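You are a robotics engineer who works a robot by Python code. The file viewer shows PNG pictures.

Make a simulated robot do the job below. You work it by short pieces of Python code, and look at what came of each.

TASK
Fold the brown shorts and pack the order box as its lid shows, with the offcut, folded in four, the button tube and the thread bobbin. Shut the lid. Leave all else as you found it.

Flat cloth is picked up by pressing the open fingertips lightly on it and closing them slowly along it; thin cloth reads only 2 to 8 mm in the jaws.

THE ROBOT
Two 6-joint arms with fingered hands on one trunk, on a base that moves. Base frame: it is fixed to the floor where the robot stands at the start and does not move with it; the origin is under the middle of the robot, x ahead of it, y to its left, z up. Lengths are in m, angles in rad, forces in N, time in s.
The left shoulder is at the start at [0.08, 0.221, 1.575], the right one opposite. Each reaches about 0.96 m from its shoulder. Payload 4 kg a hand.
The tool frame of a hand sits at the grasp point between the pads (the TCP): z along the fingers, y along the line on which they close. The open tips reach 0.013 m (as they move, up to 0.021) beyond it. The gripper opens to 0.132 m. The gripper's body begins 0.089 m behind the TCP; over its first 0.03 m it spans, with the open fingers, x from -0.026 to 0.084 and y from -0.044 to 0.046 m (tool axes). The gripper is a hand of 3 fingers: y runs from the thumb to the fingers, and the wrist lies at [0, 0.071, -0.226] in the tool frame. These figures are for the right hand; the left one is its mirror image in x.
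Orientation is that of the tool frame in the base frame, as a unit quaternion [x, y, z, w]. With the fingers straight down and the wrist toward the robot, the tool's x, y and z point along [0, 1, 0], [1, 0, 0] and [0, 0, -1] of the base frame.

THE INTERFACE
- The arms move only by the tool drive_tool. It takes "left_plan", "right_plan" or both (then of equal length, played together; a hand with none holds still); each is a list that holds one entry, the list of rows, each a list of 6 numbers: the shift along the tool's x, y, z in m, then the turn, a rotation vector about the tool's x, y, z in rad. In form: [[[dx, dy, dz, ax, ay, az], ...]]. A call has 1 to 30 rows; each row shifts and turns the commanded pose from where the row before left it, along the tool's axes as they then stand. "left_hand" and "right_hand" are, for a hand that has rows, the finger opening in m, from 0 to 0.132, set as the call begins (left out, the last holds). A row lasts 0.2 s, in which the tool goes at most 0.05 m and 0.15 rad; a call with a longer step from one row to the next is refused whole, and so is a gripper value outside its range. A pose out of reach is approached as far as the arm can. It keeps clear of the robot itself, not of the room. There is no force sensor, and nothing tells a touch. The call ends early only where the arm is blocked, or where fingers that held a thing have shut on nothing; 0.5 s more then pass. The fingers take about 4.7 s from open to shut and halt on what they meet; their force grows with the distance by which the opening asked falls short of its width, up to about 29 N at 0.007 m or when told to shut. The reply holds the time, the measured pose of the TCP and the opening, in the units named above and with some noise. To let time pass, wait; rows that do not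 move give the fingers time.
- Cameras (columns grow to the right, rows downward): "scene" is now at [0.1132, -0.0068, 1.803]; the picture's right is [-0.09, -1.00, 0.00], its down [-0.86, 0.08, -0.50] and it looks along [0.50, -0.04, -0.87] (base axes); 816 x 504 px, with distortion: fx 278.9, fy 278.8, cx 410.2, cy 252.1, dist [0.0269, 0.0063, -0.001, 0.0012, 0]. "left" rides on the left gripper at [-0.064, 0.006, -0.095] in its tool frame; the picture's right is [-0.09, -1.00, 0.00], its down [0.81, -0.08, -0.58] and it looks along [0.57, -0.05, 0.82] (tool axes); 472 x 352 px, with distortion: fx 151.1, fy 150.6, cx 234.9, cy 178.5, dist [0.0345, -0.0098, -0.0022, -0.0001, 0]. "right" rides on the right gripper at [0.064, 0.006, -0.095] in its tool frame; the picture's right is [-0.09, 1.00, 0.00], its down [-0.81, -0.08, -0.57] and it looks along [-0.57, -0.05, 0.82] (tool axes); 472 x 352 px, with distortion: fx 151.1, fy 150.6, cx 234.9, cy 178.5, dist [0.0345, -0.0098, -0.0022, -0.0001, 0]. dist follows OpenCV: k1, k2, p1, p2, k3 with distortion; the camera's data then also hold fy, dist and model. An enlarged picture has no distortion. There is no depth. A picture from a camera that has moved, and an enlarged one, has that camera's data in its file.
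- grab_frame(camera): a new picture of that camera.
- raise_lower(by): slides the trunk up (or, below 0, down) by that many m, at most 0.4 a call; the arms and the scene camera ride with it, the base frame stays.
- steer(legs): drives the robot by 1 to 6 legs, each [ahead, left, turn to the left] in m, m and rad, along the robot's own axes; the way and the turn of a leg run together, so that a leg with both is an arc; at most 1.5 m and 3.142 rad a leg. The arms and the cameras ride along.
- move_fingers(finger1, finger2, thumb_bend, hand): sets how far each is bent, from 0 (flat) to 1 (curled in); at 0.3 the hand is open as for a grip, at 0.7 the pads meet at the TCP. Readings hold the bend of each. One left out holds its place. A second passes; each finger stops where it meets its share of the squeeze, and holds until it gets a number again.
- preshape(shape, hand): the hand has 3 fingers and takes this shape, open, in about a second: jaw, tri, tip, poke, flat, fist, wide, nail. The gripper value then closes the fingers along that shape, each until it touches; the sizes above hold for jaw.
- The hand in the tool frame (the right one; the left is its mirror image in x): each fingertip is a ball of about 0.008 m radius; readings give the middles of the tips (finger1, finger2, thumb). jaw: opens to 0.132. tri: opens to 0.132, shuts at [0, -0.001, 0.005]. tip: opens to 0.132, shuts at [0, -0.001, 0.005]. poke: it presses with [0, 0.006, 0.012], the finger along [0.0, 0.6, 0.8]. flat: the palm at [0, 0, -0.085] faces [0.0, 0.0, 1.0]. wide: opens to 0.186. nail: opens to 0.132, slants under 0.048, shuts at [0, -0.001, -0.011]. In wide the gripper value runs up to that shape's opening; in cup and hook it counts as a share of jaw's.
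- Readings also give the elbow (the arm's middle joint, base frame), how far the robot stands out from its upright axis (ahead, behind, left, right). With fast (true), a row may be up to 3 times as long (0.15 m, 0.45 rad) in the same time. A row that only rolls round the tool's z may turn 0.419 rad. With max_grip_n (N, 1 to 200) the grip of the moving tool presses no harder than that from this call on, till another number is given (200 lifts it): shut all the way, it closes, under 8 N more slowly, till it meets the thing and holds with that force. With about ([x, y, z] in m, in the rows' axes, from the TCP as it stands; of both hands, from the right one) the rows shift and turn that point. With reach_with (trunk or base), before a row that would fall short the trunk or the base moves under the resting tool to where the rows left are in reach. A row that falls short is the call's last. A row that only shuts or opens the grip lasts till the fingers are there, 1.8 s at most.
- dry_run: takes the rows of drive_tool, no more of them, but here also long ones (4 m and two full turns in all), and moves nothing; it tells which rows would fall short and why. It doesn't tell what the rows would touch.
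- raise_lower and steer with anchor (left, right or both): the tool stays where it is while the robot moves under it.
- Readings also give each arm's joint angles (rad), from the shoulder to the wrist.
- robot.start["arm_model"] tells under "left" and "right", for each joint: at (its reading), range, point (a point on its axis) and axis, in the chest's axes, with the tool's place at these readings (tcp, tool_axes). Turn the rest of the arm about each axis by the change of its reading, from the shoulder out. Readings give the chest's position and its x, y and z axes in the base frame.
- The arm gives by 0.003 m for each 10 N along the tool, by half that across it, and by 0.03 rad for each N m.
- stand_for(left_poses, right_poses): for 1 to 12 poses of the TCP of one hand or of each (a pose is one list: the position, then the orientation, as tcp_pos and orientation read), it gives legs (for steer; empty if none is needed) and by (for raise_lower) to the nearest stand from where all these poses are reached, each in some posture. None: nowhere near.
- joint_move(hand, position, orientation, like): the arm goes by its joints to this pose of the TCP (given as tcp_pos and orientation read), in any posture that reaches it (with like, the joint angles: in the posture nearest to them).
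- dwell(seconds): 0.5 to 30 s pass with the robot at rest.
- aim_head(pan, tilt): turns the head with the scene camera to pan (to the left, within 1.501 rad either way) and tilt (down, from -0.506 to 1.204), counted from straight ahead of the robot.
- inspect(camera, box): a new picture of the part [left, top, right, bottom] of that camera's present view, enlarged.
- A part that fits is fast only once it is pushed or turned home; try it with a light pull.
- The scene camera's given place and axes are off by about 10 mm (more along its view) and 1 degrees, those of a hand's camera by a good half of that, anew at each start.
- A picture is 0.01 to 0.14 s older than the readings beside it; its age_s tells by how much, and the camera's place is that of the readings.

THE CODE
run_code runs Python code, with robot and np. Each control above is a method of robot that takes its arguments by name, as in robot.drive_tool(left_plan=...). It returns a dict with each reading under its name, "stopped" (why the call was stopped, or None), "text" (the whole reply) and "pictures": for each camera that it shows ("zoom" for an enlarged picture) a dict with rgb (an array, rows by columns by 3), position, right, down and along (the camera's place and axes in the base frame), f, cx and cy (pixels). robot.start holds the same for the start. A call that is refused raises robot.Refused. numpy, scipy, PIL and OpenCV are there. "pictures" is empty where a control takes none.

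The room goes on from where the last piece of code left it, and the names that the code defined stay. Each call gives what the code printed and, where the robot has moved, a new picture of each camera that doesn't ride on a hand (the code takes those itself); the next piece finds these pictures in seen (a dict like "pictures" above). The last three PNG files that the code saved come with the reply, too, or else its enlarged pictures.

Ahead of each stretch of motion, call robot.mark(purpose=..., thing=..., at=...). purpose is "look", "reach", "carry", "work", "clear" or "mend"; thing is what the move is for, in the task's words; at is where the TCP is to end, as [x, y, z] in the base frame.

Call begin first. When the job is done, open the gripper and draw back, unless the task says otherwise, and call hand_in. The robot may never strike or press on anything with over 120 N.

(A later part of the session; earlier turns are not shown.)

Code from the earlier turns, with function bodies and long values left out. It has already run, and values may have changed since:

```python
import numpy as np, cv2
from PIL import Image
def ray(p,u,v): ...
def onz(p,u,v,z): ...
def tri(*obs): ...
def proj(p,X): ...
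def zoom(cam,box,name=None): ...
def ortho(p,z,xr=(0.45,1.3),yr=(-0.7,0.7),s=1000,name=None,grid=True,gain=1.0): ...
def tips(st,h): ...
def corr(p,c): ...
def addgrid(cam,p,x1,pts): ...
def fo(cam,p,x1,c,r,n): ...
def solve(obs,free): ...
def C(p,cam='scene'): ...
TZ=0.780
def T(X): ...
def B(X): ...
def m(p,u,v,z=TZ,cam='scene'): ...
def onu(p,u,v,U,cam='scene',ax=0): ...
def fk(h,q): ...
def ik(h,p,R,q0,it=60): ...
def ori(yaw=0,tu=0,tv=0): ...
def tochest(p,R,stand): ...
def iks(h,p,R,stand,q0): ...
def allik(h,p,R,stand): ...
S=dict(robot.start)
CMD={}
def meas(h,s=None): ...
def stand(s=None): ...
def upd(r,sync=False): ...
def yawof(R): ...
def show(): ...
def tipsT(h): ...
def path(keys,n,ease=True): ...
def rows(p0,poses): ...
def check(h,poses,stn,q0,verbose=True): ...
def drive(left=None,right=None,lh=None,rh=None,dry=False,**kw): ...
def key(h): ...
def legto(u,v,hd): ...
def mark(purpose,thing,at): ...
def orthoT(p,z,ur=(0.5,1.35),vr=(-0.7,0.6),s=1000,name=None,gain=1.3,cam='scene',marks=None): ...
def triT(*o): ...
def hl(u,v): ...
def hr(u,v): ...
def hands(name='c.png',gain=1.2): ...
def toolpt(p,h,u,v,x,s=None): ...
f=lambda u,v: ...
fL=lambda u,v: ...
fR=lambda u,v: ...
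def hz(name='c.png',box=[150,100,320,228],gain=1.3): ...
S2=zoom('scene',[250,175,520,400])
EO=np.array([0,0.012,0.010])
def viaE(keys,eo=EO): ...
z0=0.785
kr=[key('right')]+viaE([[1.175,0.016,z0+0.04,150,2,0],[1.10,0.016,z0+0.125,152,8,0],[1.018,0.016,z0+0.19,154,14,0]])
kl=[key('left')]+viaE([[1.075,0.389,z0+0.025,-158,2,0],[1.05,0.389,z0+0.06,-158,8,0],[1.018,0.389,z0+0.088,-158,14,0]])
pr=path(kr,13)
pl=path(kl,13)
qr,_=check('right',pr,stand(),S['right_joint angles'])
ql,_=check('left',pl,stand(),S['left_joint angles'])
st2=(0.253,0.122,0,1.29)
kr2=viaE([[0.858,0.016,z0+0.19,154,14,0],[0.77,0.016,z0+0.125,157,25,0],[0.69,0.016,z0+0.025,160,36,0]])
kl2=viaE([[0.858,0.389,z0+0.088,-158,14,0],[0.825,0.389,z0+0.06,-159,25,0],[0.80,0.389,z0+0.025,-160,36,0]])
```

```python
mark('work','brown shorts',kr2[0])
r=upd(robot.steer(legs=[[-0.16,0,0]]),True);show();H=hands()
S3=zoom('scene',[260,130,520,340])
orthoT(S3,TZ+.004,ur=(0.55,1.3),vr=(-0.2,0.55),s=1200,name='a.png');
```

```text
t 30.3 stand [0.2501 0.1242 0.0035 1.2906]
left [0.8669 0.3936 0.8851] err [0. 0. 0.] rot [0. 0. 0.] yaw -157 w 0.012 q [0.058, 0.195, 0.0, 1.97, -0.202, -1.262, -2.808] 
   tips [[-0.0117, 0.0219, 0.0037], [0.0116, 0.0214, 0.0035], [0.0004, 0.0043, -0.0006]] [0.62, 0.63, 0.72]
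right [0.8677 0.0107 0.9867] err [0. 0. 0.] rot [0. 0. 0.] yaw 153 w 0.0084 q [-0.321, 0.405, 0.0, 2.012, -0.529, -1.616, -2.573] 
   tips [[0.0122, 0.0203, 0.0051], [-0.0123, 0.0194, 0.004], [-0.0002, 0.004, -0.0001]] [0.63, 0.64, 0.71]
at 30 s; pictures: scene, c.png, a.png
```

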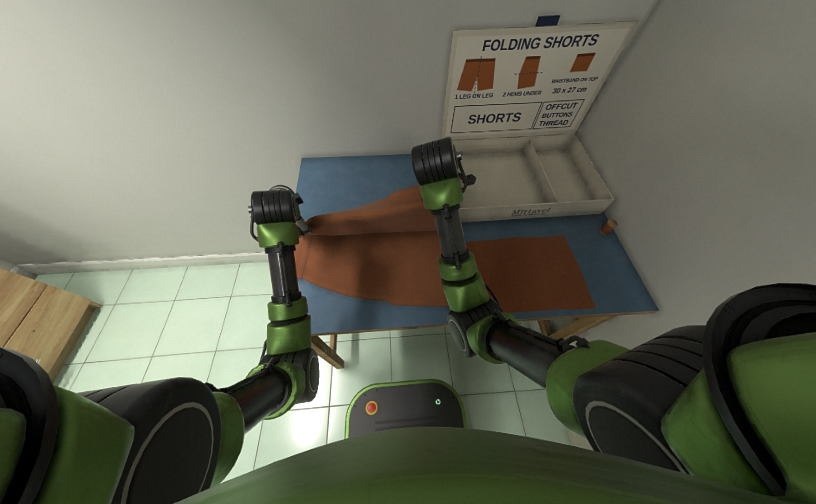

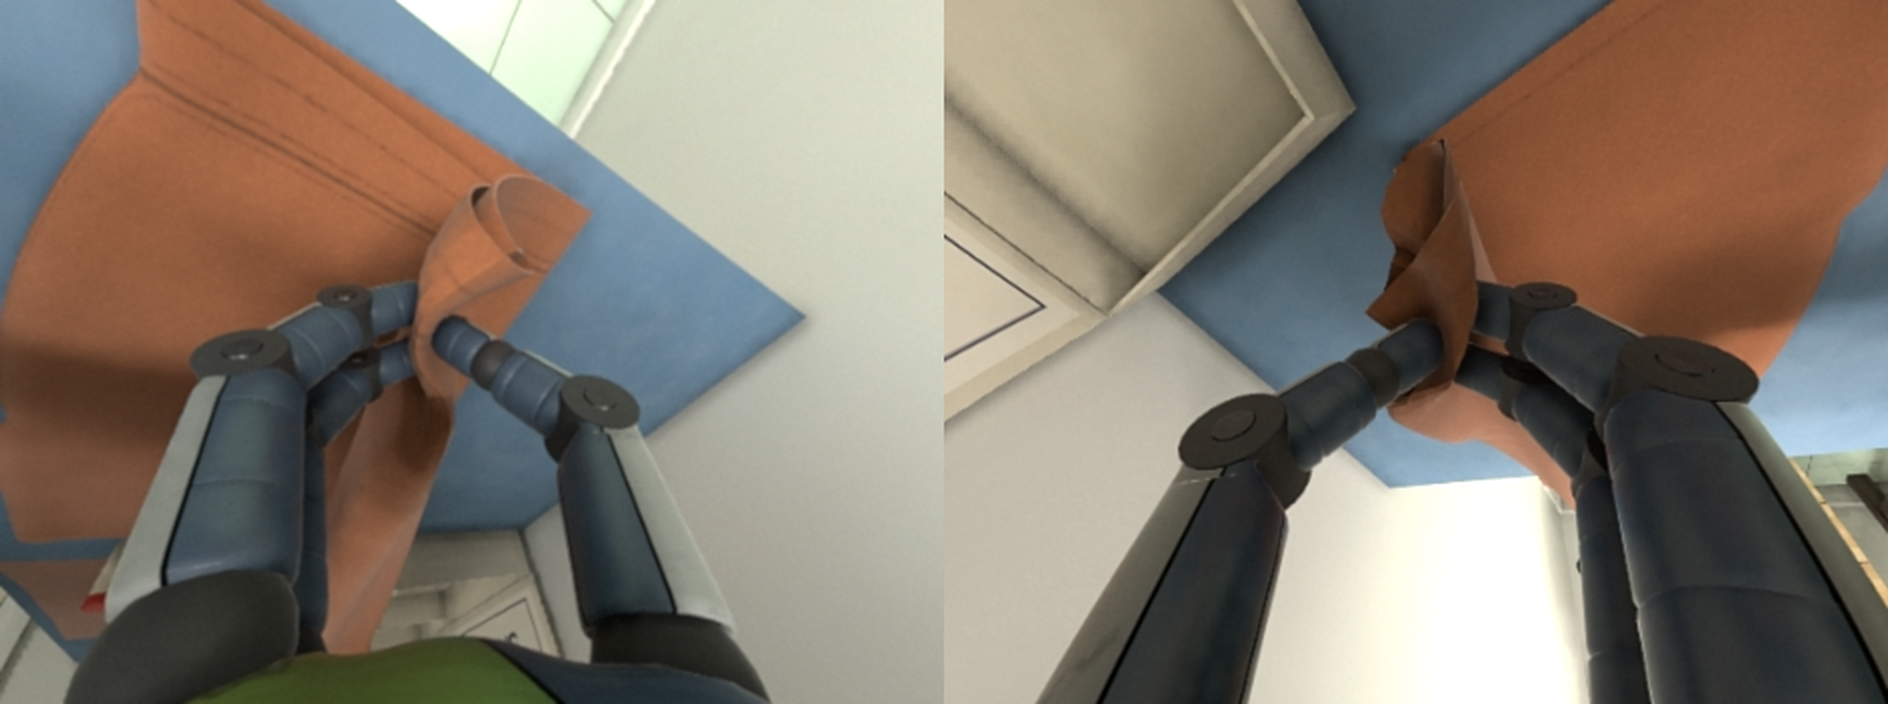

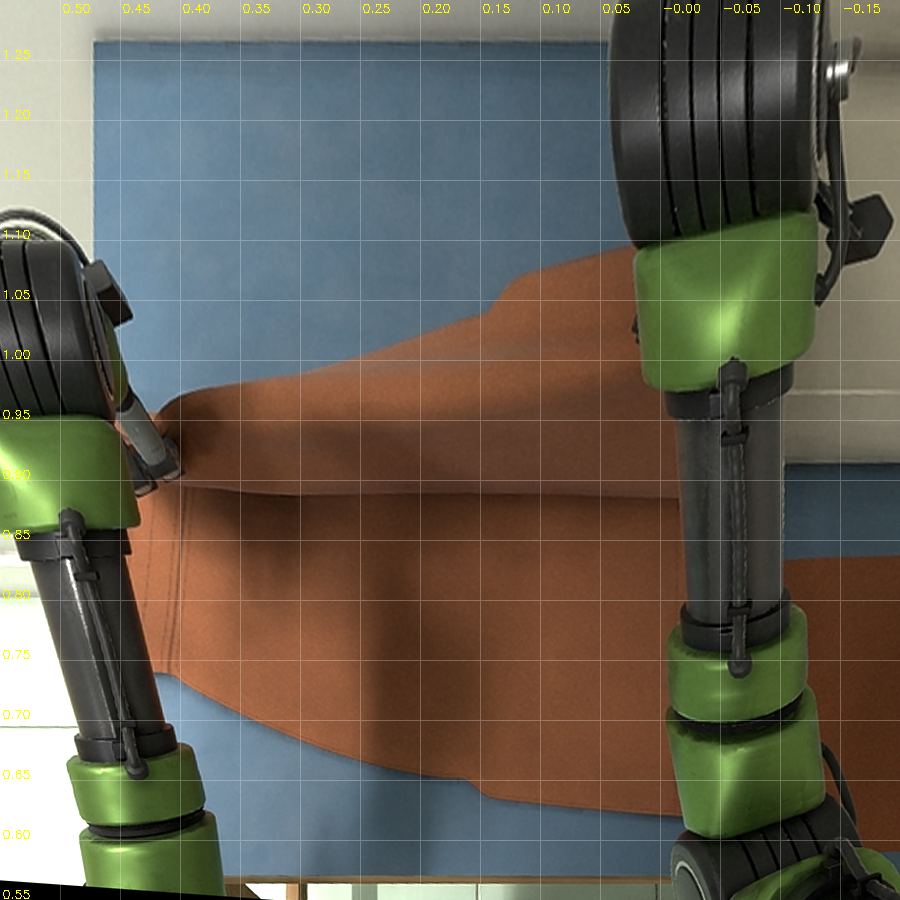

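```python
kr2=[key('right')]+viaE([[0.772,0.016,z0+0.122,157,27,0],[0.692,0.016,z0+0.028,160,42,0]])
kl2=[key('left')]+viaE([[0.825,0.389,z0+0.06,-159,27,0],[0.798,0.389,z0+0.028,-160,42,0]])
pr=path(kr2,12);pl=path(kl2,12)
check('right',pr,stand(),S['right_joint angles']);check('left',pl,stand(),S['left_joint angles'])
mark('work','brown shorts',kr2[-1])
r=drive(pl,pr);show();H=hands()
S3=zoom('scene',[260,130,520,340])
orthoT(S3,TZ+.004,ur=(0.55,1.3),vr=(-0.2,0.55),s=1200,name='a.png');print(tipsT('left'),tipsT('right'))
```

```text
right maxerr 0.0000 bad [] margin [1.18 0.68 0.28 1.6  0.42 0.44] maxstep 0.14 qend [-0.69 -0.47  0.    2.18 -1.26 -0.97 -1.63] elbow [ 0.23 -0.18  0.94] minz 0.91 wrist [0.49 0.04 0.95]
left maxerr 0.0002 bad [] margin [1.78 0.85 0.47 2.5  0.78 0.2 ] maxstep 0.1 qend [ 0.09 -0.3   0.    2.06 -0.36 -0.39 -2.55] elbow [0.26 0.34 0.92] minz 0.91 wrist [0.6  0.37 0.95]
t 33.3 stand [0.2501 0.1242 0.0035 1.2906]
left [0.7988 0.3919 0.8281] err [-0.9349 -1.2299  0.1232] rot [-0.003  0.002 -0.004] yaw -154 w 0.012 q [0.094, -0.305, 0.0, 2.075, -0.33, -0.387, -2.578] 
   tips [[-0.0117, 0.0219, 0.0037], [0.0116, 0.0214, 0.0035], [-0.0006, 0.0037, 0.0005]] [0.62, 0.63, 0.72]
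right [0.6938 0.0123 0.8279] err [ 0.1123  0.3627 -0.0768] rot [ 0.004 -0.001  0.001] yaw 154 w 0.008 q [-0.702, -0.471, 0.0, 2.187, -1.267, -0.974, -1.627] 
   tips [[0.0122, 0.0203, 0.0051], [-0.0116, 0.0171, 0.004], [-0.0002, 0.004, -0.0001]] [0.63, 0.64, 0.72]
[[0.7829 0.3954 0.8089]
 [0.789  0.3737 0.8148]
 [0.7963 0.3912 0.8253]] [[0.68   0.0078 0.8085]
 [0.6875 0.029  0.8169]
 [0.691  0.0138 0.8255]]
at 33 s; pictures: scene, c.png, a.png
```

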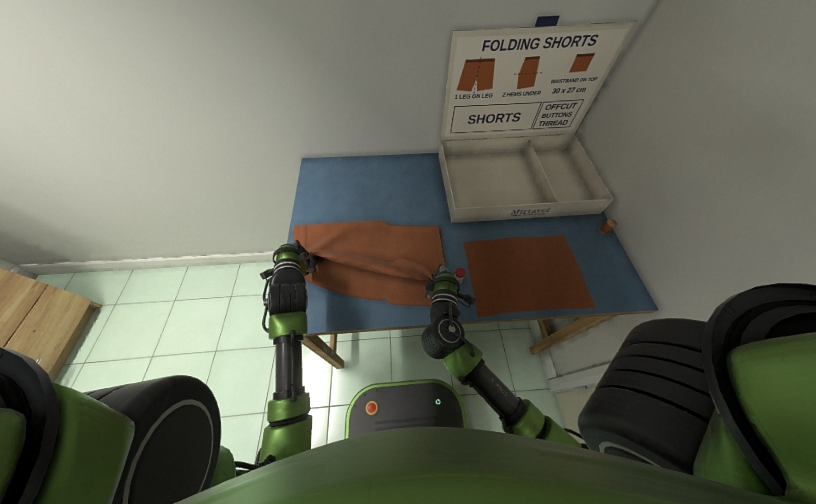

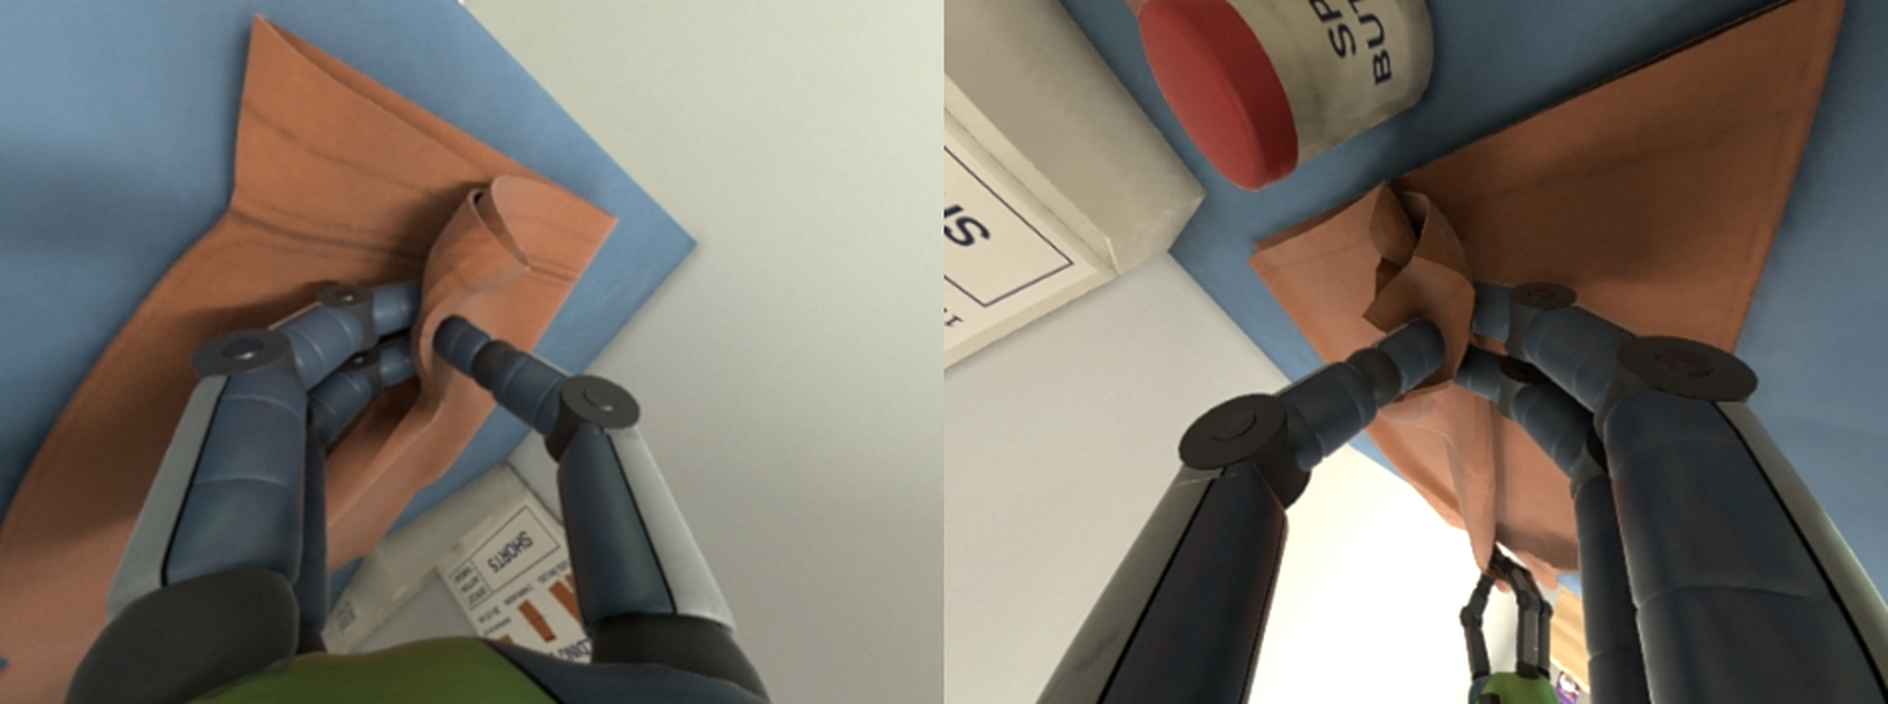

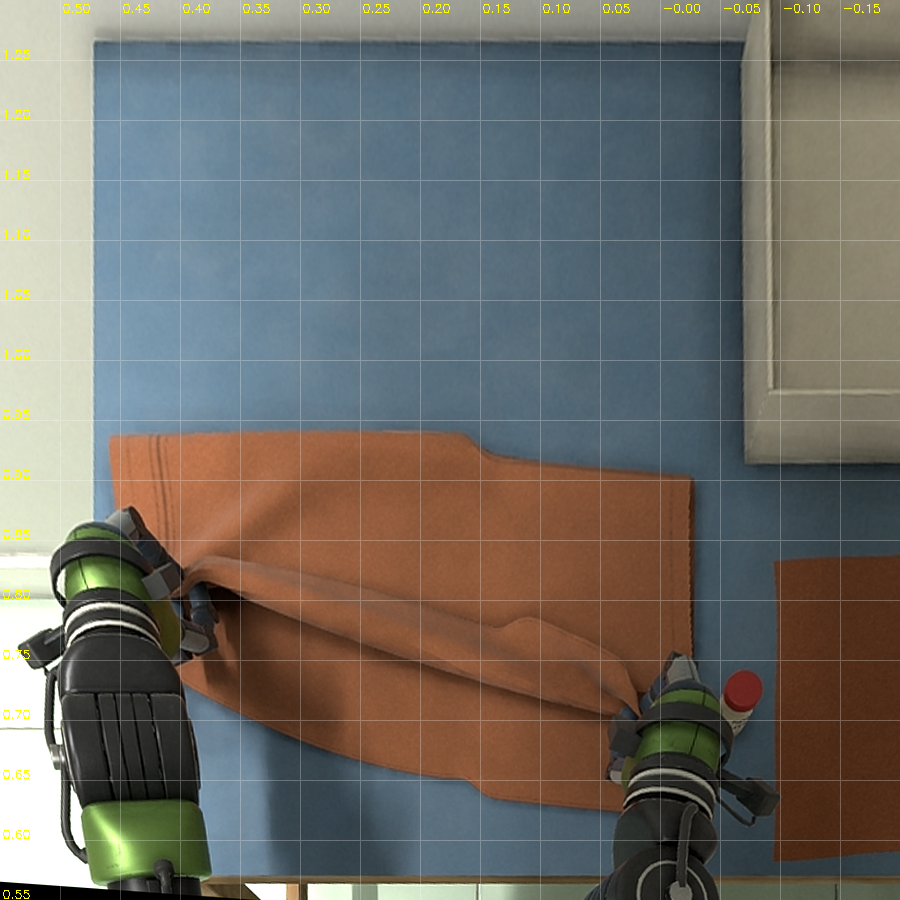

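```python
mark('clear','brown shorts',key('right'))
kr=key('right');kl=key('left')
r=drive(path([kl,kl+[-0.008,0,0.008,0,0,0]],9),path([kr,kr+[-0.008,0,0.008,0,0,0]],9),lh=0.055,rh=0.055);show();H=hands()
S3=zoom('scene',[260,180,500,340],'b.png')
orthoT(S3,TZ+.004,ur=(0.55,1.05),vr=(-0.2,0.55),s=1600,name='a.png');print(tipsT('left'),tipsT('right'))
```

```text
t 36.9 stand [0.2501 0.1242 0.0035 1.2906]
left [0.7916 0.3927 0.8364] err [-0.0947 -0.4444  0.4232] rot [-0.001  0.002 -0.002] yaw -154 w 0.0552 q [0.098, -0.323, 0.0, 2.112, -0.307, -0.405, -2.602] 
   tips [[-0.012, 0.0364, 0.0045], [0.0119, 0.0354, 0.0054], [-0.0003, -0.0369, 0.004]] [0.53, 0.53, 0.53]
right [0.686  0.0124 0.8357] err [ 0.2974  0.4994 -0.2768] rot [ 0.001 -0.     0.   ] yaw 154 w 0.0544 q [-0.728, -0.485, 0.0, 2.218, -1.264, -1.004, -1.641] 
   tips [[0.0125, 0.0348, 0.0051], [-0.0115, 0.0347, 0.0044], [0.0003, -0.0354, 0.0049]] [0.53, 0.53, 0.54]
[[0.7661 0.3915 0.8075]
 [0.7734 0.3694 0.8129]
 [0.82   0.4055 0.8565]] [[ 0.6619  0.0126  0.8072]
 [ 0.6676  0.0351  0.8133]
 [ 0.7139 -0.      0.8542]]
at 37 s; pictures: scene, c.png, b.png, a.png
```

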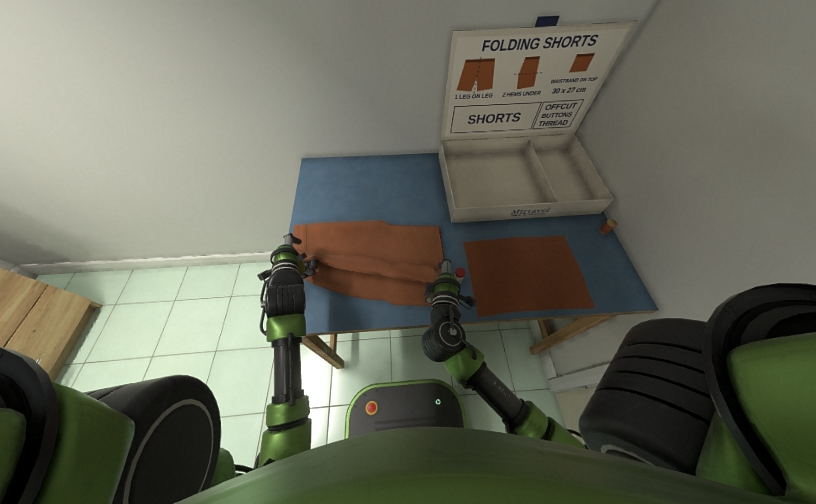

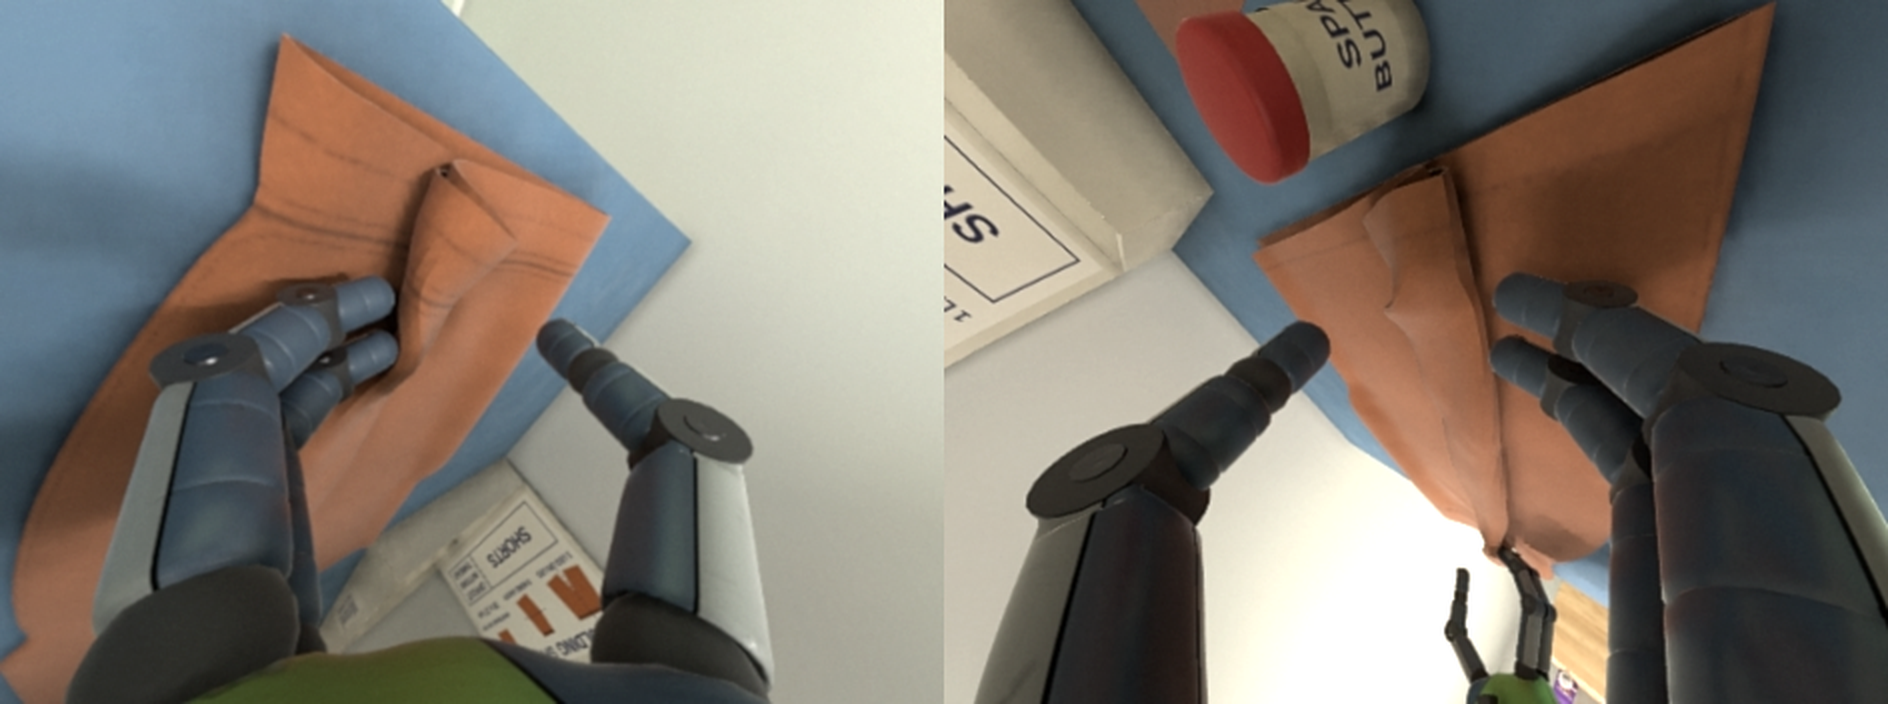

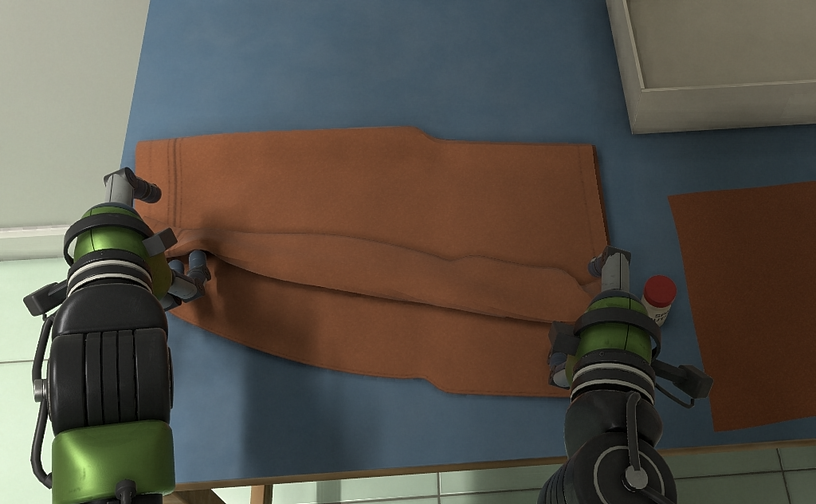

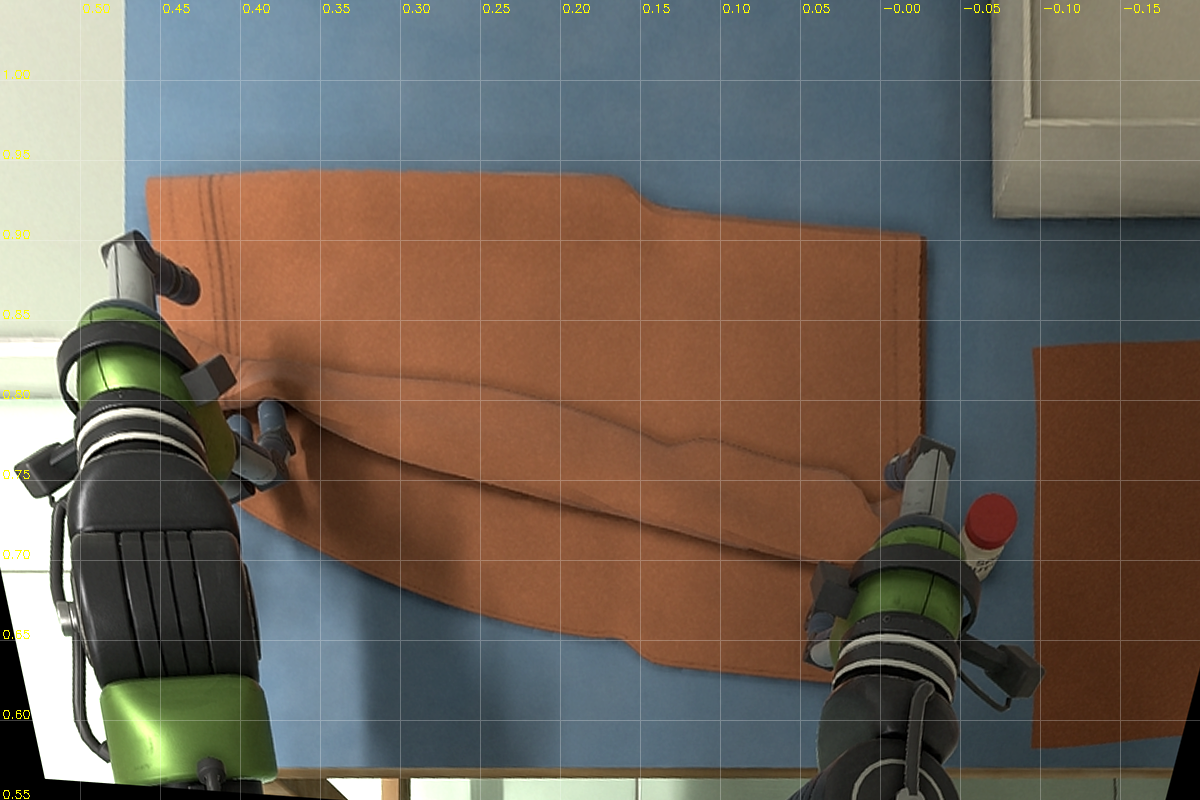

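```python
ZF=zoom('scene',[400,215,480,300],'a.png');ZG=zoom('scene',[280,210,370,290],'b.png')
HR=zoom('right',[130,60,290,190]);HL=zoom('left',[170,55,330,185])
im=np.clip(np.hstack([HL['rgb'],HR['rgb']])*1.3,0,255).astype(np.uint8);print(im.shape)
Image.fromarray(im).resize((1888,704),Image.LANCZOS).save('c.png')
```

```text
(351, 944, 3)
at 37 s; pictures: a.png, b.png, c.png
```

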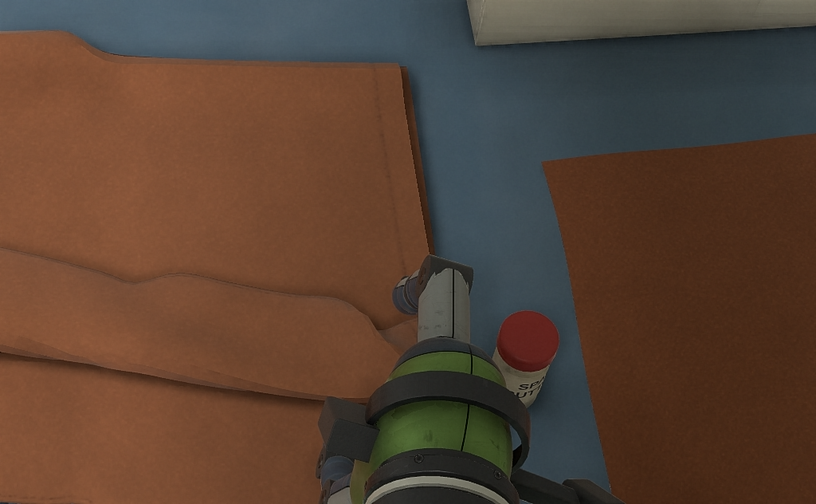

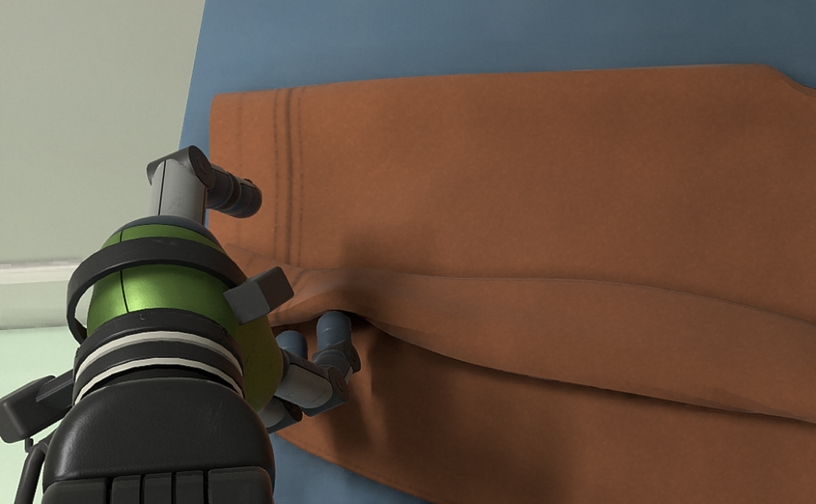

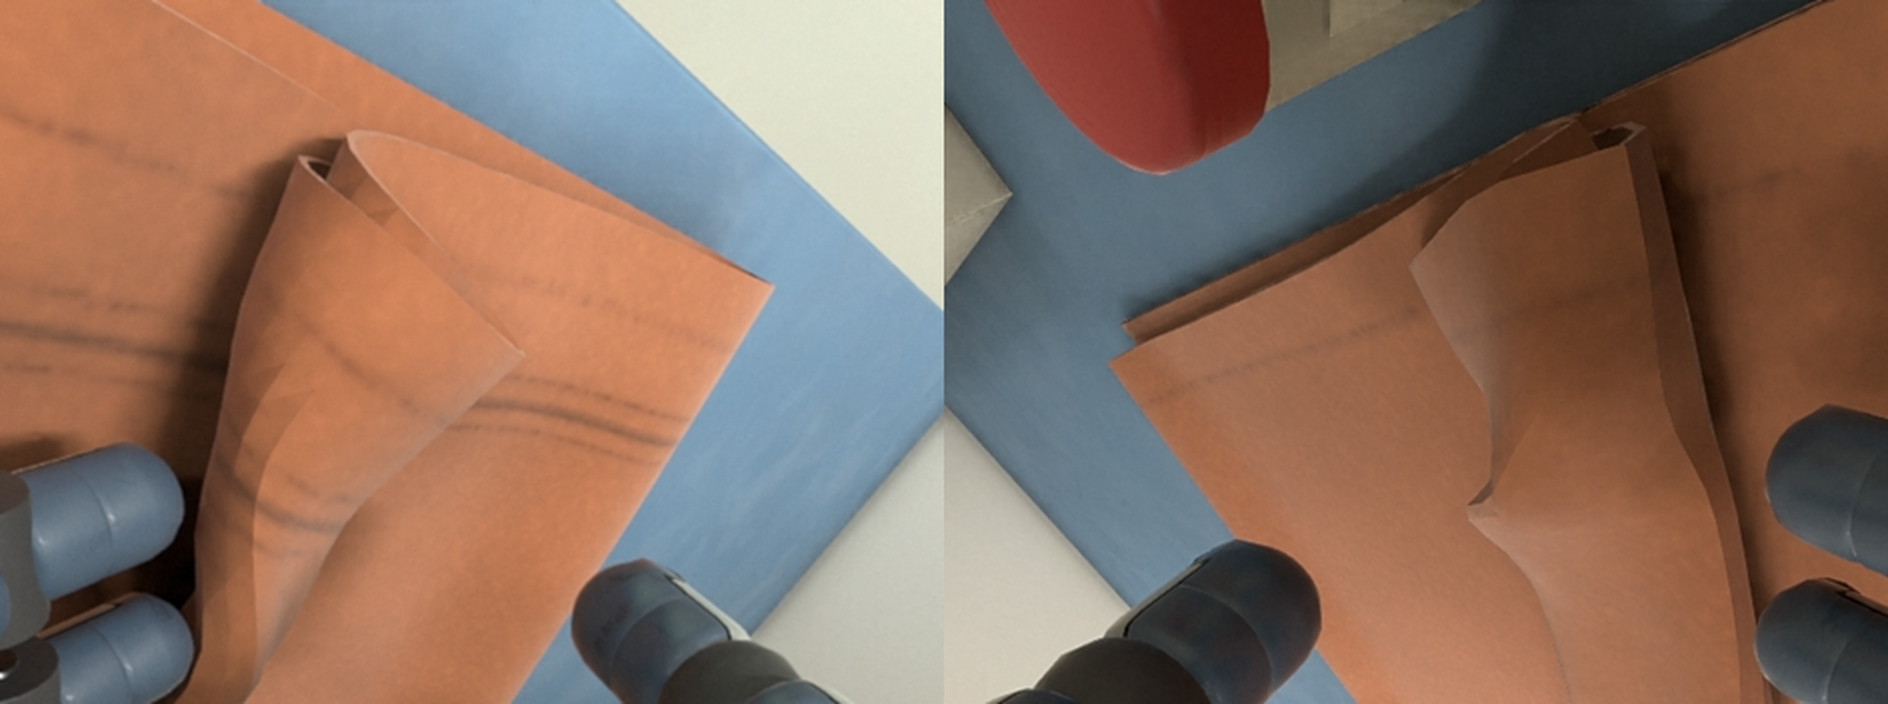

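```python
print('upper hem corner',triT((ZF,'scene',400,64),(HR,'right',*fR(1109,363))))
print('lower hem corner',triT((ZF,'scene',407,68),(HR,'right',*fR(1122,325))))
print('notch',triT((ZF,'scene',380,330),(HR,'right',*fR(1468,508))))
print('waist centre',triT((ZG,'scene',213,95),(HL,'left',*fL(773,286))))
print('waist flap corner',triT((ZG,'scene',226,243),(HL,'left',*fL(524,354))))
print('flap edge',[m(ZF,u,v,0.793)[:2] for u,v in[(335,297),(180,273),(135,282),(0,247)]],[m(ZG,u,v,0.793)[:2] for u,v in[(816,322),(700,295),(580,279),(430,275),(340,268)]])
print('flap fold',[m(ZF,u,v,0.79)[:2] for u,v in[(360,399),(180,382),(0,352)]],[m(ZG,u,v,0.79)[:2] for u,v in[(816,421),(600,388),(440,352)]])
```

```text
upper hem corner (array([ 0.8947, -0.0216,  0.7955]), array([1.7, 1.7]))
lower hem corner (array([ 0.9009, -0.0279,  0.7829]), array([1.4, 1.4]))
notch (array([0.7169, 0.0124, 0.8192]), array([0.9, 0.9]))
waist centre (array([0.9237, 0.4502, 0.8029]), array([0.3, 0.3]))
waist flap corner (array([0.8227, 0.4258, 0.8172]), array([0., 0.]))
flap edge [array([0.7514, 0.0286]), array([0.771 , 0.1078]), array([0.7672, 0.1314]), array([0.793 , 0.2012])] [array([0.773 , 0.1426]), array([0.7921, 0.1992]), array([0.8053, 0.2586]), array([0.8127, 0.3328]), array([0.8197, 0.3776])]
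flap fold [array([0.6944, 0.0219]), array([0.71  , 0.1114]), array([0.733 , 0.2017])] [array([0.7207, 0.1447]), array([0.7454, 0.2477]), array([0.7704, 0.3256])]
at 37 s; pictures: none, as the robot has not moved
```

```python
kr=key('right');kl=key('left');print(kr,kl)
KR=[kr,[0.69,0.03,0.868,140,25,0],[0.75,0.06,0.865,100,6,0],[0.787,0.069,0.835,80,0,0],[0.787,0.069,0.8095,80,0,0]]
KL=[kl,[0.775,0.388,0.862,-148,28,0],[0.81,0.365,0.872,-118,8,0],[0.845,0.35,0.84,-100,0,0],[0.845,0.35,0.8105,-100,0,0]]
pr=path(KR,24);pl=path(KL,24)
qr,Wr=check('right',pr,stand(),S['right_joint angles']);ql,Wl=check('left',pl,stand(),S['left_joint angles'])
pr2=path([KR[-1],[0.635,0.069,0.8095,83,0,0]],12);pl2=path([KL[-1],[0.71,0.35,0.8105,-112,0,0]],12)
check('right',pr2,stand(),qr);check('left',pl2,stand(),ql)
tp=np.array([[.012,.074,.005],[-.012,.074,.005],[0,-.075,.004]])
print([round(float((p+tp@R.T)[:,2].min()-.008),3) for p,R in pr])
r=drive(pl,pr,dry=True)
```

```text
[  0.6857   0.0119   0.836  160.      42.      -0.    ] [   0.7917    0.3931    0.836  -160.       42.        0.    ]
right maxerr 0.1069 bad [10, 11, 12, 13, 14, 15, 16, 17, 18, 19, 20, 21, 22, 23] margin [1.15 0.68 0.26 1.65 0.   1.12] maxstep 0.15 qend [-0.47  0.41  0.    1.48 -0.7  -2.01 -1.27] elbow [ 0.5  -0.01  0.96] minz 0.91 wrist [0.8  0.14 1.04]
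left maxerr 0.0001 bad [] margin [1.74 0.83 0.33 2.13 0.14 0.41] maxstep 0.17 qend [-0.13  0.36  0.    1.55 -0.72 -1.81 -1.83] elbow [0.5  0.32 0.96] minz 0.91 wrist [0.83 0.28 1.04]
right maxerr 0.1682 bad [0, 1, 2, 3, 4, 5, 6, 7, 8, 9, 10, 11] margin [1.18 1.24 0.59 2.09 0.   1.7 ] maxstep 0.05 qend [-0.68  0.09  0.    1.98 -0.77 -2.01 -1.28] elbow [ 0.39 -0.05  0.92] minz 0.92 wrist [0.64 0.15 1.05]
left maxerr 0.0002 bad [] margin [1.69 1.14 0.52 2.14 0.19 0.97] maxstep 0.05 qend [-0.17 -0.01  0.    2.05 -0.7  -1.8  -2.03] elbow [0.37 0.34 0.92] minz 0.92 wrist [0.68 0.28 1.04]
[0.781, 0.788, 0.797, 0.806, 0.814, 0.822, 0.828, 0.833, 0.839, 0.845, 0.848, 0.849, 0.848, 0.842, 0.835, 0.828, 0.822, 0.817, 0.812, 0.808, 0.805, 0.801, 0.799, 0.796]
Traceback (most recent call last):
  File "code31", line 11, in <module>
    r=drive(pl,pr,dry=True)
  File "code13", line 49, in drive
    assert np.linalg.norm(rw[:,:3],axis=1).max()<=0.05 and np.linalg.norm(rw[:,3:],axis=1).max()<=0.15,(h,np.linalg.norm(rw[:,:3],axis=1).max(),np.linalg.norm(rw[:,3:],axis=1).max())
           ^^^^^^^^^^^^^^^^^^^^^^^^^^^^^^^^^^^^^^^^^^^^^^^^^^^^^^^^^^^^^^^^^^^^^^^^^^^^^^^^^^^^^^^^^^^
AssertionError: ('right', np.float64(0.016970227783519587), np.float64(0.18129273031815465))
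at 37 s; pictures: none, as the robot has not moved
```

```python
TPO=np.array([[.012,.074,.005],[-.012,.074,.005],[0,-.075,.004]])
def level(yaw,tu,tp=TPO):
    from scipy.optimize import brentq
    def f(tv):
        z=(tp@ori(yaw,tu,tv).T)[:,2];return z[:2].min()-z[2]
    tv=brentq(f,-25,25);z=(tp@ori(yaw,tu,tv).T)[:,2].min()-.008
    return tv,-z
def bk(u,v,zb,yaw,tu):
    tv,dz=level(yaw,tu);return [u,v,zb+dz,yaw,tu,tv]
KR=[kr,[0.69,0.028,0.872,142,32,0],[0.745,0.055,0.87,108,23,-3],bk(0.787,0.069,0.822,84,20),bk(0.787,0.069,0.7965,82,20)]
KL=[kl,[0.772,0.388,0.865,-148,30,0],[0.81,0.365,0.875,-120,15,2],bk(0.845,0.35,0.828,-102,10),bk(0.845,0.35,0.7975,-100,10)]
pr=path(KR,24);pl=path(KL,24)
qr,Wr=check('right',pr,stand(),S['right_joint angles']);ql,Wl=check('left',pl,stand(),S['left_joint angles'])
pr2=path([KR[-1],bk(0.635,0.069,0.7965,84,20)],12);pl2=path([KL[-1],bk(0.71,0.35,0.7975,-112,10)],12)
check('right',pr2,stand(),qr);check('left',pl2,stand(),ql)
print(KR[-1],KL[-1]);print(pr[-1][0]+TPO@pr[-1][1].T,pl[-1][0]+TPO@pl[-1][1].T)
print([round(float((p+tp@R.T)[:,2].min()-.008),3) for p,R in pr])
r=drive(pl,pr,dry=True)
```

```text
right maxerr 0.0217 bad [14, 15, 16, 17, 18, 19, 20, 21, 22, 23] margin [1.14 0.67 0.25 1.64 0.   1.21] maxstep 0.11 qend [-0.55  0.22  0.    1.72 -0.8  -2.01 -1.09] elbow [ 0.44 -0.03  0.93] minz 0.91 wrist [0.72 0.14 1.03]
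left maxerr 0.0002 bad [] margin [1.73 0.82 0.32 2.15 0.26 0.42] maxstep 0.15 qend [-0.12  0.26  0.    1.7  -0.67 -1.7  -1.75] elbow [0.46 0.33 0.94] minz 0.91 wrist [0.79 0.29 1.03]
right maxerr 0.0864 bad [0, 1, 2, 3, 4, 5, 6, 7, 8, 9, 10, 11] margin [1.06 1.06 0.46 2.03 0.   1.91] maxstep 0.04 qend [-0.81 -0.09  0.    2.1  -0.84 -2.01 -1.  ] elbow [ 0.34 -0.09  0.91] minz 0.91 wrist [0.56 0.14 1.03]
left maxerr 0.0002 bad [] margin [1.74 1.03 0.41 2.19 0.31 1.08] maxstep 0.05 qend [-0.13 -0.13  0.    2.16 -0.6  -1.64 -1.92] elbow [0.32 0.35 0.91] minz 0.91 wrist [0.64 0.31 1.03]
[0.787, 0.069, np.float64(0.8107888033743954), 82, 20, -0.8184285043712108] [0.845, 0.35, np.float64(0.8110158523196037), -100, 10, -2.9973406084353766]
[[ 0.7874  0.1439  0.8045]
 [ 0.8097  0.1406  0.8127]
 [ 0.7784 -0.0053  0.8045]] [[0.8445 0.2749 0.8098]
 [0.8213 0.2789 0.8055]
 [0.8589 0.4236 0.8055]]
[0.781, 0.788, 0.797, 0.805, 0.813, 0.82, 0.825, 0.828, 0.832, 0.835, 0.838, 0.841, 0.841, 0.838, 0.833, 0.827, 0.822, 0.816, 0.812, 0.807, 0.804, 0.801, 0.798, 0.796]
right hand would fall short: row 15, 16 (row 15: joint 5 at its end (1 is at the shoulder); short by 0.009 m and 0.087 rad; the last pose is in reach with the trunk moved by 0.05 m; with reach_with the robot looks for a place from which the rows are in reach)
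left fingertips at the last pose, as now bent (base frame): [[0.8, 0.382, 0.805], [0.824, 0.381, 0.809], [0.818, 0.454, 0.806]]
right fingertips at the last pose, as now bent (base frame): [[0.772, 0.169, 0.803], [0.794, 0.168, 0.811], [0.779, 0.098, 0.806]]
at 37 s; pictures: scene
```

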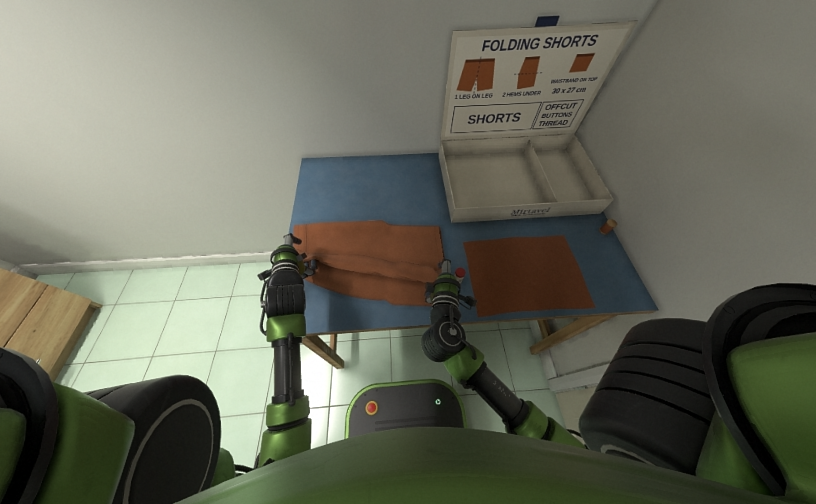

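```python
KR=[kr,[0.69,0.028,0.872,142,30,0],[0.745,0.055,0.87,108,15,-2],bk(0.787,0.069,0.822,84,8),bk(0.787,0.069,0.7965,82,8)]
KL=[kl,[0.772,0.388,0.865,-148,30,0],[0.81,0.365,0.875,-120,13,1],bk(0.845,0.35,0.828,-102,4),bk(0.845,0.35,0.7975,-100,4)]
pr=path(KR,25);pl=path(KL,25)
pr2=path([KR[-1],bk(0.635,0.069,0.7965,84,8)],12);pl2=path([KL[-1],bk(0.71,0.35,0.7975,-112,4)],12)
for zc in(1.42,1.46,1.5):
    s_=(0.25,0.124,0.0035,zc);print('z',zc)
    qr=S['right_joint angles'];ql=S['left_joint angles']
    for z in np.linspace(1.29,zc,8):
        qr,_=iks('right',*CMD['right'],(0.25,0.124,0.0035,z),qr);ql,_=iks('left',*CMD['left'],(0.25,0.124,0.0035,z),ql)
    print(qr,ql)
    qr,Wr=check('right',pr,s_,qr);ql,Wl=check('left',pl,s_,ql)
    qr,_=check('right',pr2,s_,qr);ql,_=check('left',pl2,s_,ql)
    s_=(0.38,-0.05,0,zc)
    for h,p,R in[('right',[0.905,0.21,0.795],ori(90)),('left',[0.69,0.21,0.795],ori(90)),('right',[1.18,-0.35,1.06],ori(0,35)),('left',[1.18,-0.13,1.06],ori(0,35)),('right',[0.99,-0.35,0.83],ori(0,35)),('left',[0.99,-0.13,0.83],ori(0,35))]:
        print('  ',h,p,[q.round(2) for q in allik(h,p,R,s_) if q[5]<0])
```

```text
z 1.42
[-0.7207 -0.4432  0.      1.8072 -1.5088 -0.9315 -1.2072] [ 0.0889 -0.2945  0.      1.7019 -1.4904 -0.131  -1.3962]
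right maxerr 0.0001 bad [] margin [1.15 0.71 0.6  1.4  0.1  1.53] maxstep 0.11 qend [-0.5   0.31  0.    1.25 -0.63 -1.86 -0.97] elbow [ 0.47 -0.02  1.08] minz 1.04 wrist [0.77 0.14 1.03]
left maxerr 0.0002 bad [] margin [1.74 0.83 0.65 1.6  0.48 0.85] maxstep 0.22 qend [-0.12  0.3   0.    1.27 -0.68 -1.48 -1.57] elbow [0.48 0.33 1.07] minz 1.04 wrist [0.82 0.29 1.04]
right maxerr 0.0091 bad [9, 10, 11] margin [1.17 1.1  0.87 2.23 0.   2.03] maxstep 0.05 qend [-0.7  -0.05  0.    1.7  -0.6  -2.01 -0.88] elbow [ 0.35 -0.08  1.04] minz 1.04 wrist [0.61 0.14 1.03]
left maxerr 0.0002 bad [] margin [1.71 1.04 0.8  2.18 0.52 1.24] maxstep 0.05 qend [-0.15 -0.12  0.    1.77 -0.65 -1.43 -1.76] elbow [0.33 0.35 1.04] minz 1.04 wrist [0.67 0.29 1.04]
   right [0.905, 0.21, 0.795] []
   left [0.69, 0.21, 0.795] [array([ 0.45, -0.34,  0.  ,  1.92,  0.65, -1.87,  1.22])]
   right [1.18, -0.35, 1.06] [array([ 0.12,  0.88,  0.  ,  1.  , -0.01, -1.98, -0.13])]
   left [1.18, -0.13, 1.06] []
   right [0.99, -0.35, 0.83] [array([ 0.17,  0.22,  0.  ,  1.44, -0.02, -1.74, -0.17])]
   left [0.99, -0.13, 0.83] [array([-0.58,  0.47,  0.  ,  1.06,  0.05, -1.61,  0.58])]
z 1.46
[-0.7215 -0.405   0.      1.6584 -1.591  -0.93   -1.0693] [ 0.0882 -0.2601  0.      1.5515 -2.2421 -0.1683 -0.6368]
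right maxerr 0.0002 bad [] margin [1.15 0.75 0.72 1.32 0.2  1.63] maxstep 0.11 qend [-0.5   0.33  0.    1.1  -0.61 -1.75 -0.89] elbow [ 0.47 -0.02  1.12] minz 1.08 wrist [0.77 0.14 1.03]
left maxerr 0.0001 bad [] margin [1.74 0.85 0.78 0.81 0.57 0.99] maxstep 0.33 qend [-0.12  0.32  0.    1.12 -0.69 -1.38 -1.48] elbow [0.48 0.33 1.12] minz 1.08 wrist [0.82 0.29 1.04]
right maxerr 0.0002 bad [] margin [1.17 1.11 0.99 2.25 0.07 2.11] maxstep 0.05 qend [-0.7  -0.04  0.    1.57 -0.57 -1.93 -0.81] elbow [ 0.35 -0.08  1.08] minz 1.08 wrist [0.61 0.14 1.03]
left maxerr 0.0002 bad [] margin [1.71 1.04 0.92 2.17 0.62 1.32] maxstep 0.06 qend [-0.15 -0.11  0.    1.64 -0.66 -1.34 -1.69] elbow [0.33 0.35 1.08] minz 1.08 wrist [0.67 0.29 1.04]
   right [0.905, 0.21, 0.795] []
   left [0.69, 0.21, 0.795] [array([ 0.45, -0.33,  0.  ,  1.79,  0.63, -1.77,  1.15])]
   right [1.18, -0.35, 1.06] [array([ 0.12,  0.86,  0.  ,  0.93, -0.01, -1.88, -0.12])]
   left [1.18, -0.13, 1.06] []
   right [0.99, -0.35, 0.83] [array([ 0.17,  0.23,  0.  ,  1.31, -0.02, -1.62, -0.17])]
   left [0.99, -0.13, 0.83] [array([-0.58,  0.51,  0.  ,  0.88,  0.05, -1.47,  0.58])]
z 1.5
[-0.7223 -0.3549  0.      1.4939 -1.6752 -0.9379 -0.9273] [ 0.089  -0.2122  0.      1.3817 -2.6149 -0.2616 -0.2561]
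right maxerr 0.0002 bad [] margin [1.15 0.79 0.86 1.23 0.3  1.73] maxstep 0.1 qend [-0.5   0.38  0.    0.9  -0.6  -1.63 -0.81] elbow [ 0.49 -0.01  1.17] minz 1.12 wrist [0.77 0.14 1.03]
left maxerr 0.0002 bad [] margin [1.74 0.89 0.9  0.35 0.67 1.15] maxstep 0.36 qend [-0.12  0.36  0.    0.93 -0.72 -1.27 -1.39] elbow [0.5  0.32 1.16] minz 1.12 wrist [0.82 0.29 1.04]
right maxerr 0.0002 bad [] margin [1.16 1.13 0.91 2.26 0.18 2.19] maxstep 0.06 qend [-0.7  -0.02  0.    1.43 -0.55 -1.83 -0.74] elbow [ 0.36 -0.08  1.13] minz 1.13 wrist [0.61 0.14 1.03]
left maxerr 0.0001 bad [] margin [1.71 1.07 0.94 2.15 0.72 1.39] maxstep 0.06 qend [-0.15 -0.09  0.    1.5  -0.69 -1.25 -1.61] elbow [0.34 0.34 1.12] minz 1.12 wrist [0.67 0.29 1.04]
   right [0.905, 0.21, 0.795] []
   left [0.69, 0.21, 0.795] [array([ 0.45, -0.3 ,  0.  ,  1.65,  0.62, -1.68,  1.08])]
   right [1.18, -0.35, 1.06] [array([ 0.12,  0.85,  0.  ,  0.83, -0.01, -1.78, -0.12])]
   left [1.18, -0.13, 1.06] []
   right [0.99, -0.35, 0.83] [array([ 0.17,  0.25,  0.  ,  1.15, -0.02, -1.5 , -0.17])]
   left [0.99, -0.13, 0.83] [array([-0.58,  0.58,  0.  ,  0.63,  0.05, -1.29,  0.57])]
at 37 s; pictures: none, as the robot has not moved
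```

```python
KR1=[kr,[0.69,0.028,0.868,146,30,0],[0.74,0.05,0.872,126,15,0]]
KL1=[kl,[0.770,0.389,0.862,-148,30,0],[0.81,0.365,0.875,-122,10,0]]
pr=path(KR1,14);pl=path(KL1,14)
qr,_=check('right',pr,stand(),S['right_joint angles']);ql,_=check('left',pl,stand(),S['left_joint angles'])
r=drive(pl,pr,dry=True)
if 'every row is in reach' in r['text']:
    mark('mend','brown shorts',KR[-1])
    r=drive(pl,pr,lh=0.132,rh=0.132);show()
    r=upd(robot.raise_lower(by=0.17,anchor='both'),True);show()
    H=hands()
    S3=zoom('scene',[270,200,500,350])
    orthoT(S3,0.8,ur=(0.55,1.05),vr=(-0.2,0.55),s=1600,name='a.png');
```

```text
right maxerr 0.0000 bad [] margin [1.15 0.67 0.26 1.64 0.23 1.1 ] maxstep 0.07 qend [-0.58  0.07  0.    2.09 -0.86 -1.78 -1.9 ] elbow [ 0.39 -0.06  0.92] minz 0.91 wrist [0.64 0.11 1.08]
left maxerr 0.0001 bad [] margin [1.76 0.82 0.32 2.23 0.38 0.43] maxstep 0.13 qend [-0.1   0.17  0.    2.   -0.63 -1.63 -2.19] elbow [0.43 0.34 0.93] minz 0.91 wrist [0.73 0.31 1.09]
every row is in reach
left fingertips at the last pose, as now bent (base frame): [[0.752, 0.403, 0.865], [0.774, 0.393, 0.869], [0.795, 0.462, 0.874]]
right fingertips at the last pose, as now bent (base frame): [[0.704, 0.13, 0.859], [0.721, 0.145, 0.864], [0.757, 0.083, 0.873]]
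t 40.2 stand [0.2501 0.1242 0.0035 1.2906]
left [0.8106 0.3649 0.8754] err [ 0.5987 -0.0794  0.4   ] rot [-0.004  0.005  0.002] yaw -121 w 0.1308 q [-0.098, 0.169, 0.0, 2.012, -0.628, -1.634, -2.199] 
   tips [[-0.012, 0.0737, 0.0049], [0.0121, 0.0739, 0.0042], [-0.0002, -0.0753, 0.0037]] [0.3, 0.3, 0.3]
right [0.7405 0.0507 0.8721] err [0.4842 0.6856 0.1   ] rot [-0.002 -0.001  0.003] yaw 125 w 0.132 q [-0.59, 0.07, 0.0, 2.096, -0.869, -1.784, -1.897] 
   tips [[0.0124, 0.0737, 0.0046], [-0.0118, 0.0747, 0.0054], [-0.0002, -0.0756, 0.0036]] [0.3, 0.29, 0.3]
t 43.2 stand [0.2501 0.1242 0.0035 1.4601]
left [0.8105 0.3654 0.8742] err [0. 0. 0.] rot [0. 0. 0.] yaw -121 w 0.1308 q [-0.096, 0.054, 0.0, 1.637, -0.667, -1.239, -1.904] 
   tips [[-0.012, 0.0737, 0.0049], [0.0121, 0.0739, 0.0042], [-0.0002, -0.0753, 0.0037]] [0.3, 0.3, 0.3]
right [0.7404 0.0508 0.8711] err [0. 0. 0.] rot [0. 0. 0.] yaw 125 w 0.132 q [-0.592, -0.035, 0.0, 1.702, -0.852, -1.454, -1.52] 
   tips [[0.0124, 0.0737, 0.0046], [-0.0118, 0.0747, 0.0054], [-0.0002, -0.0756, 0.0036]] [0.3, 0.29, 0.3]
at 43 s; pictures: scene, c.png, a.png
```

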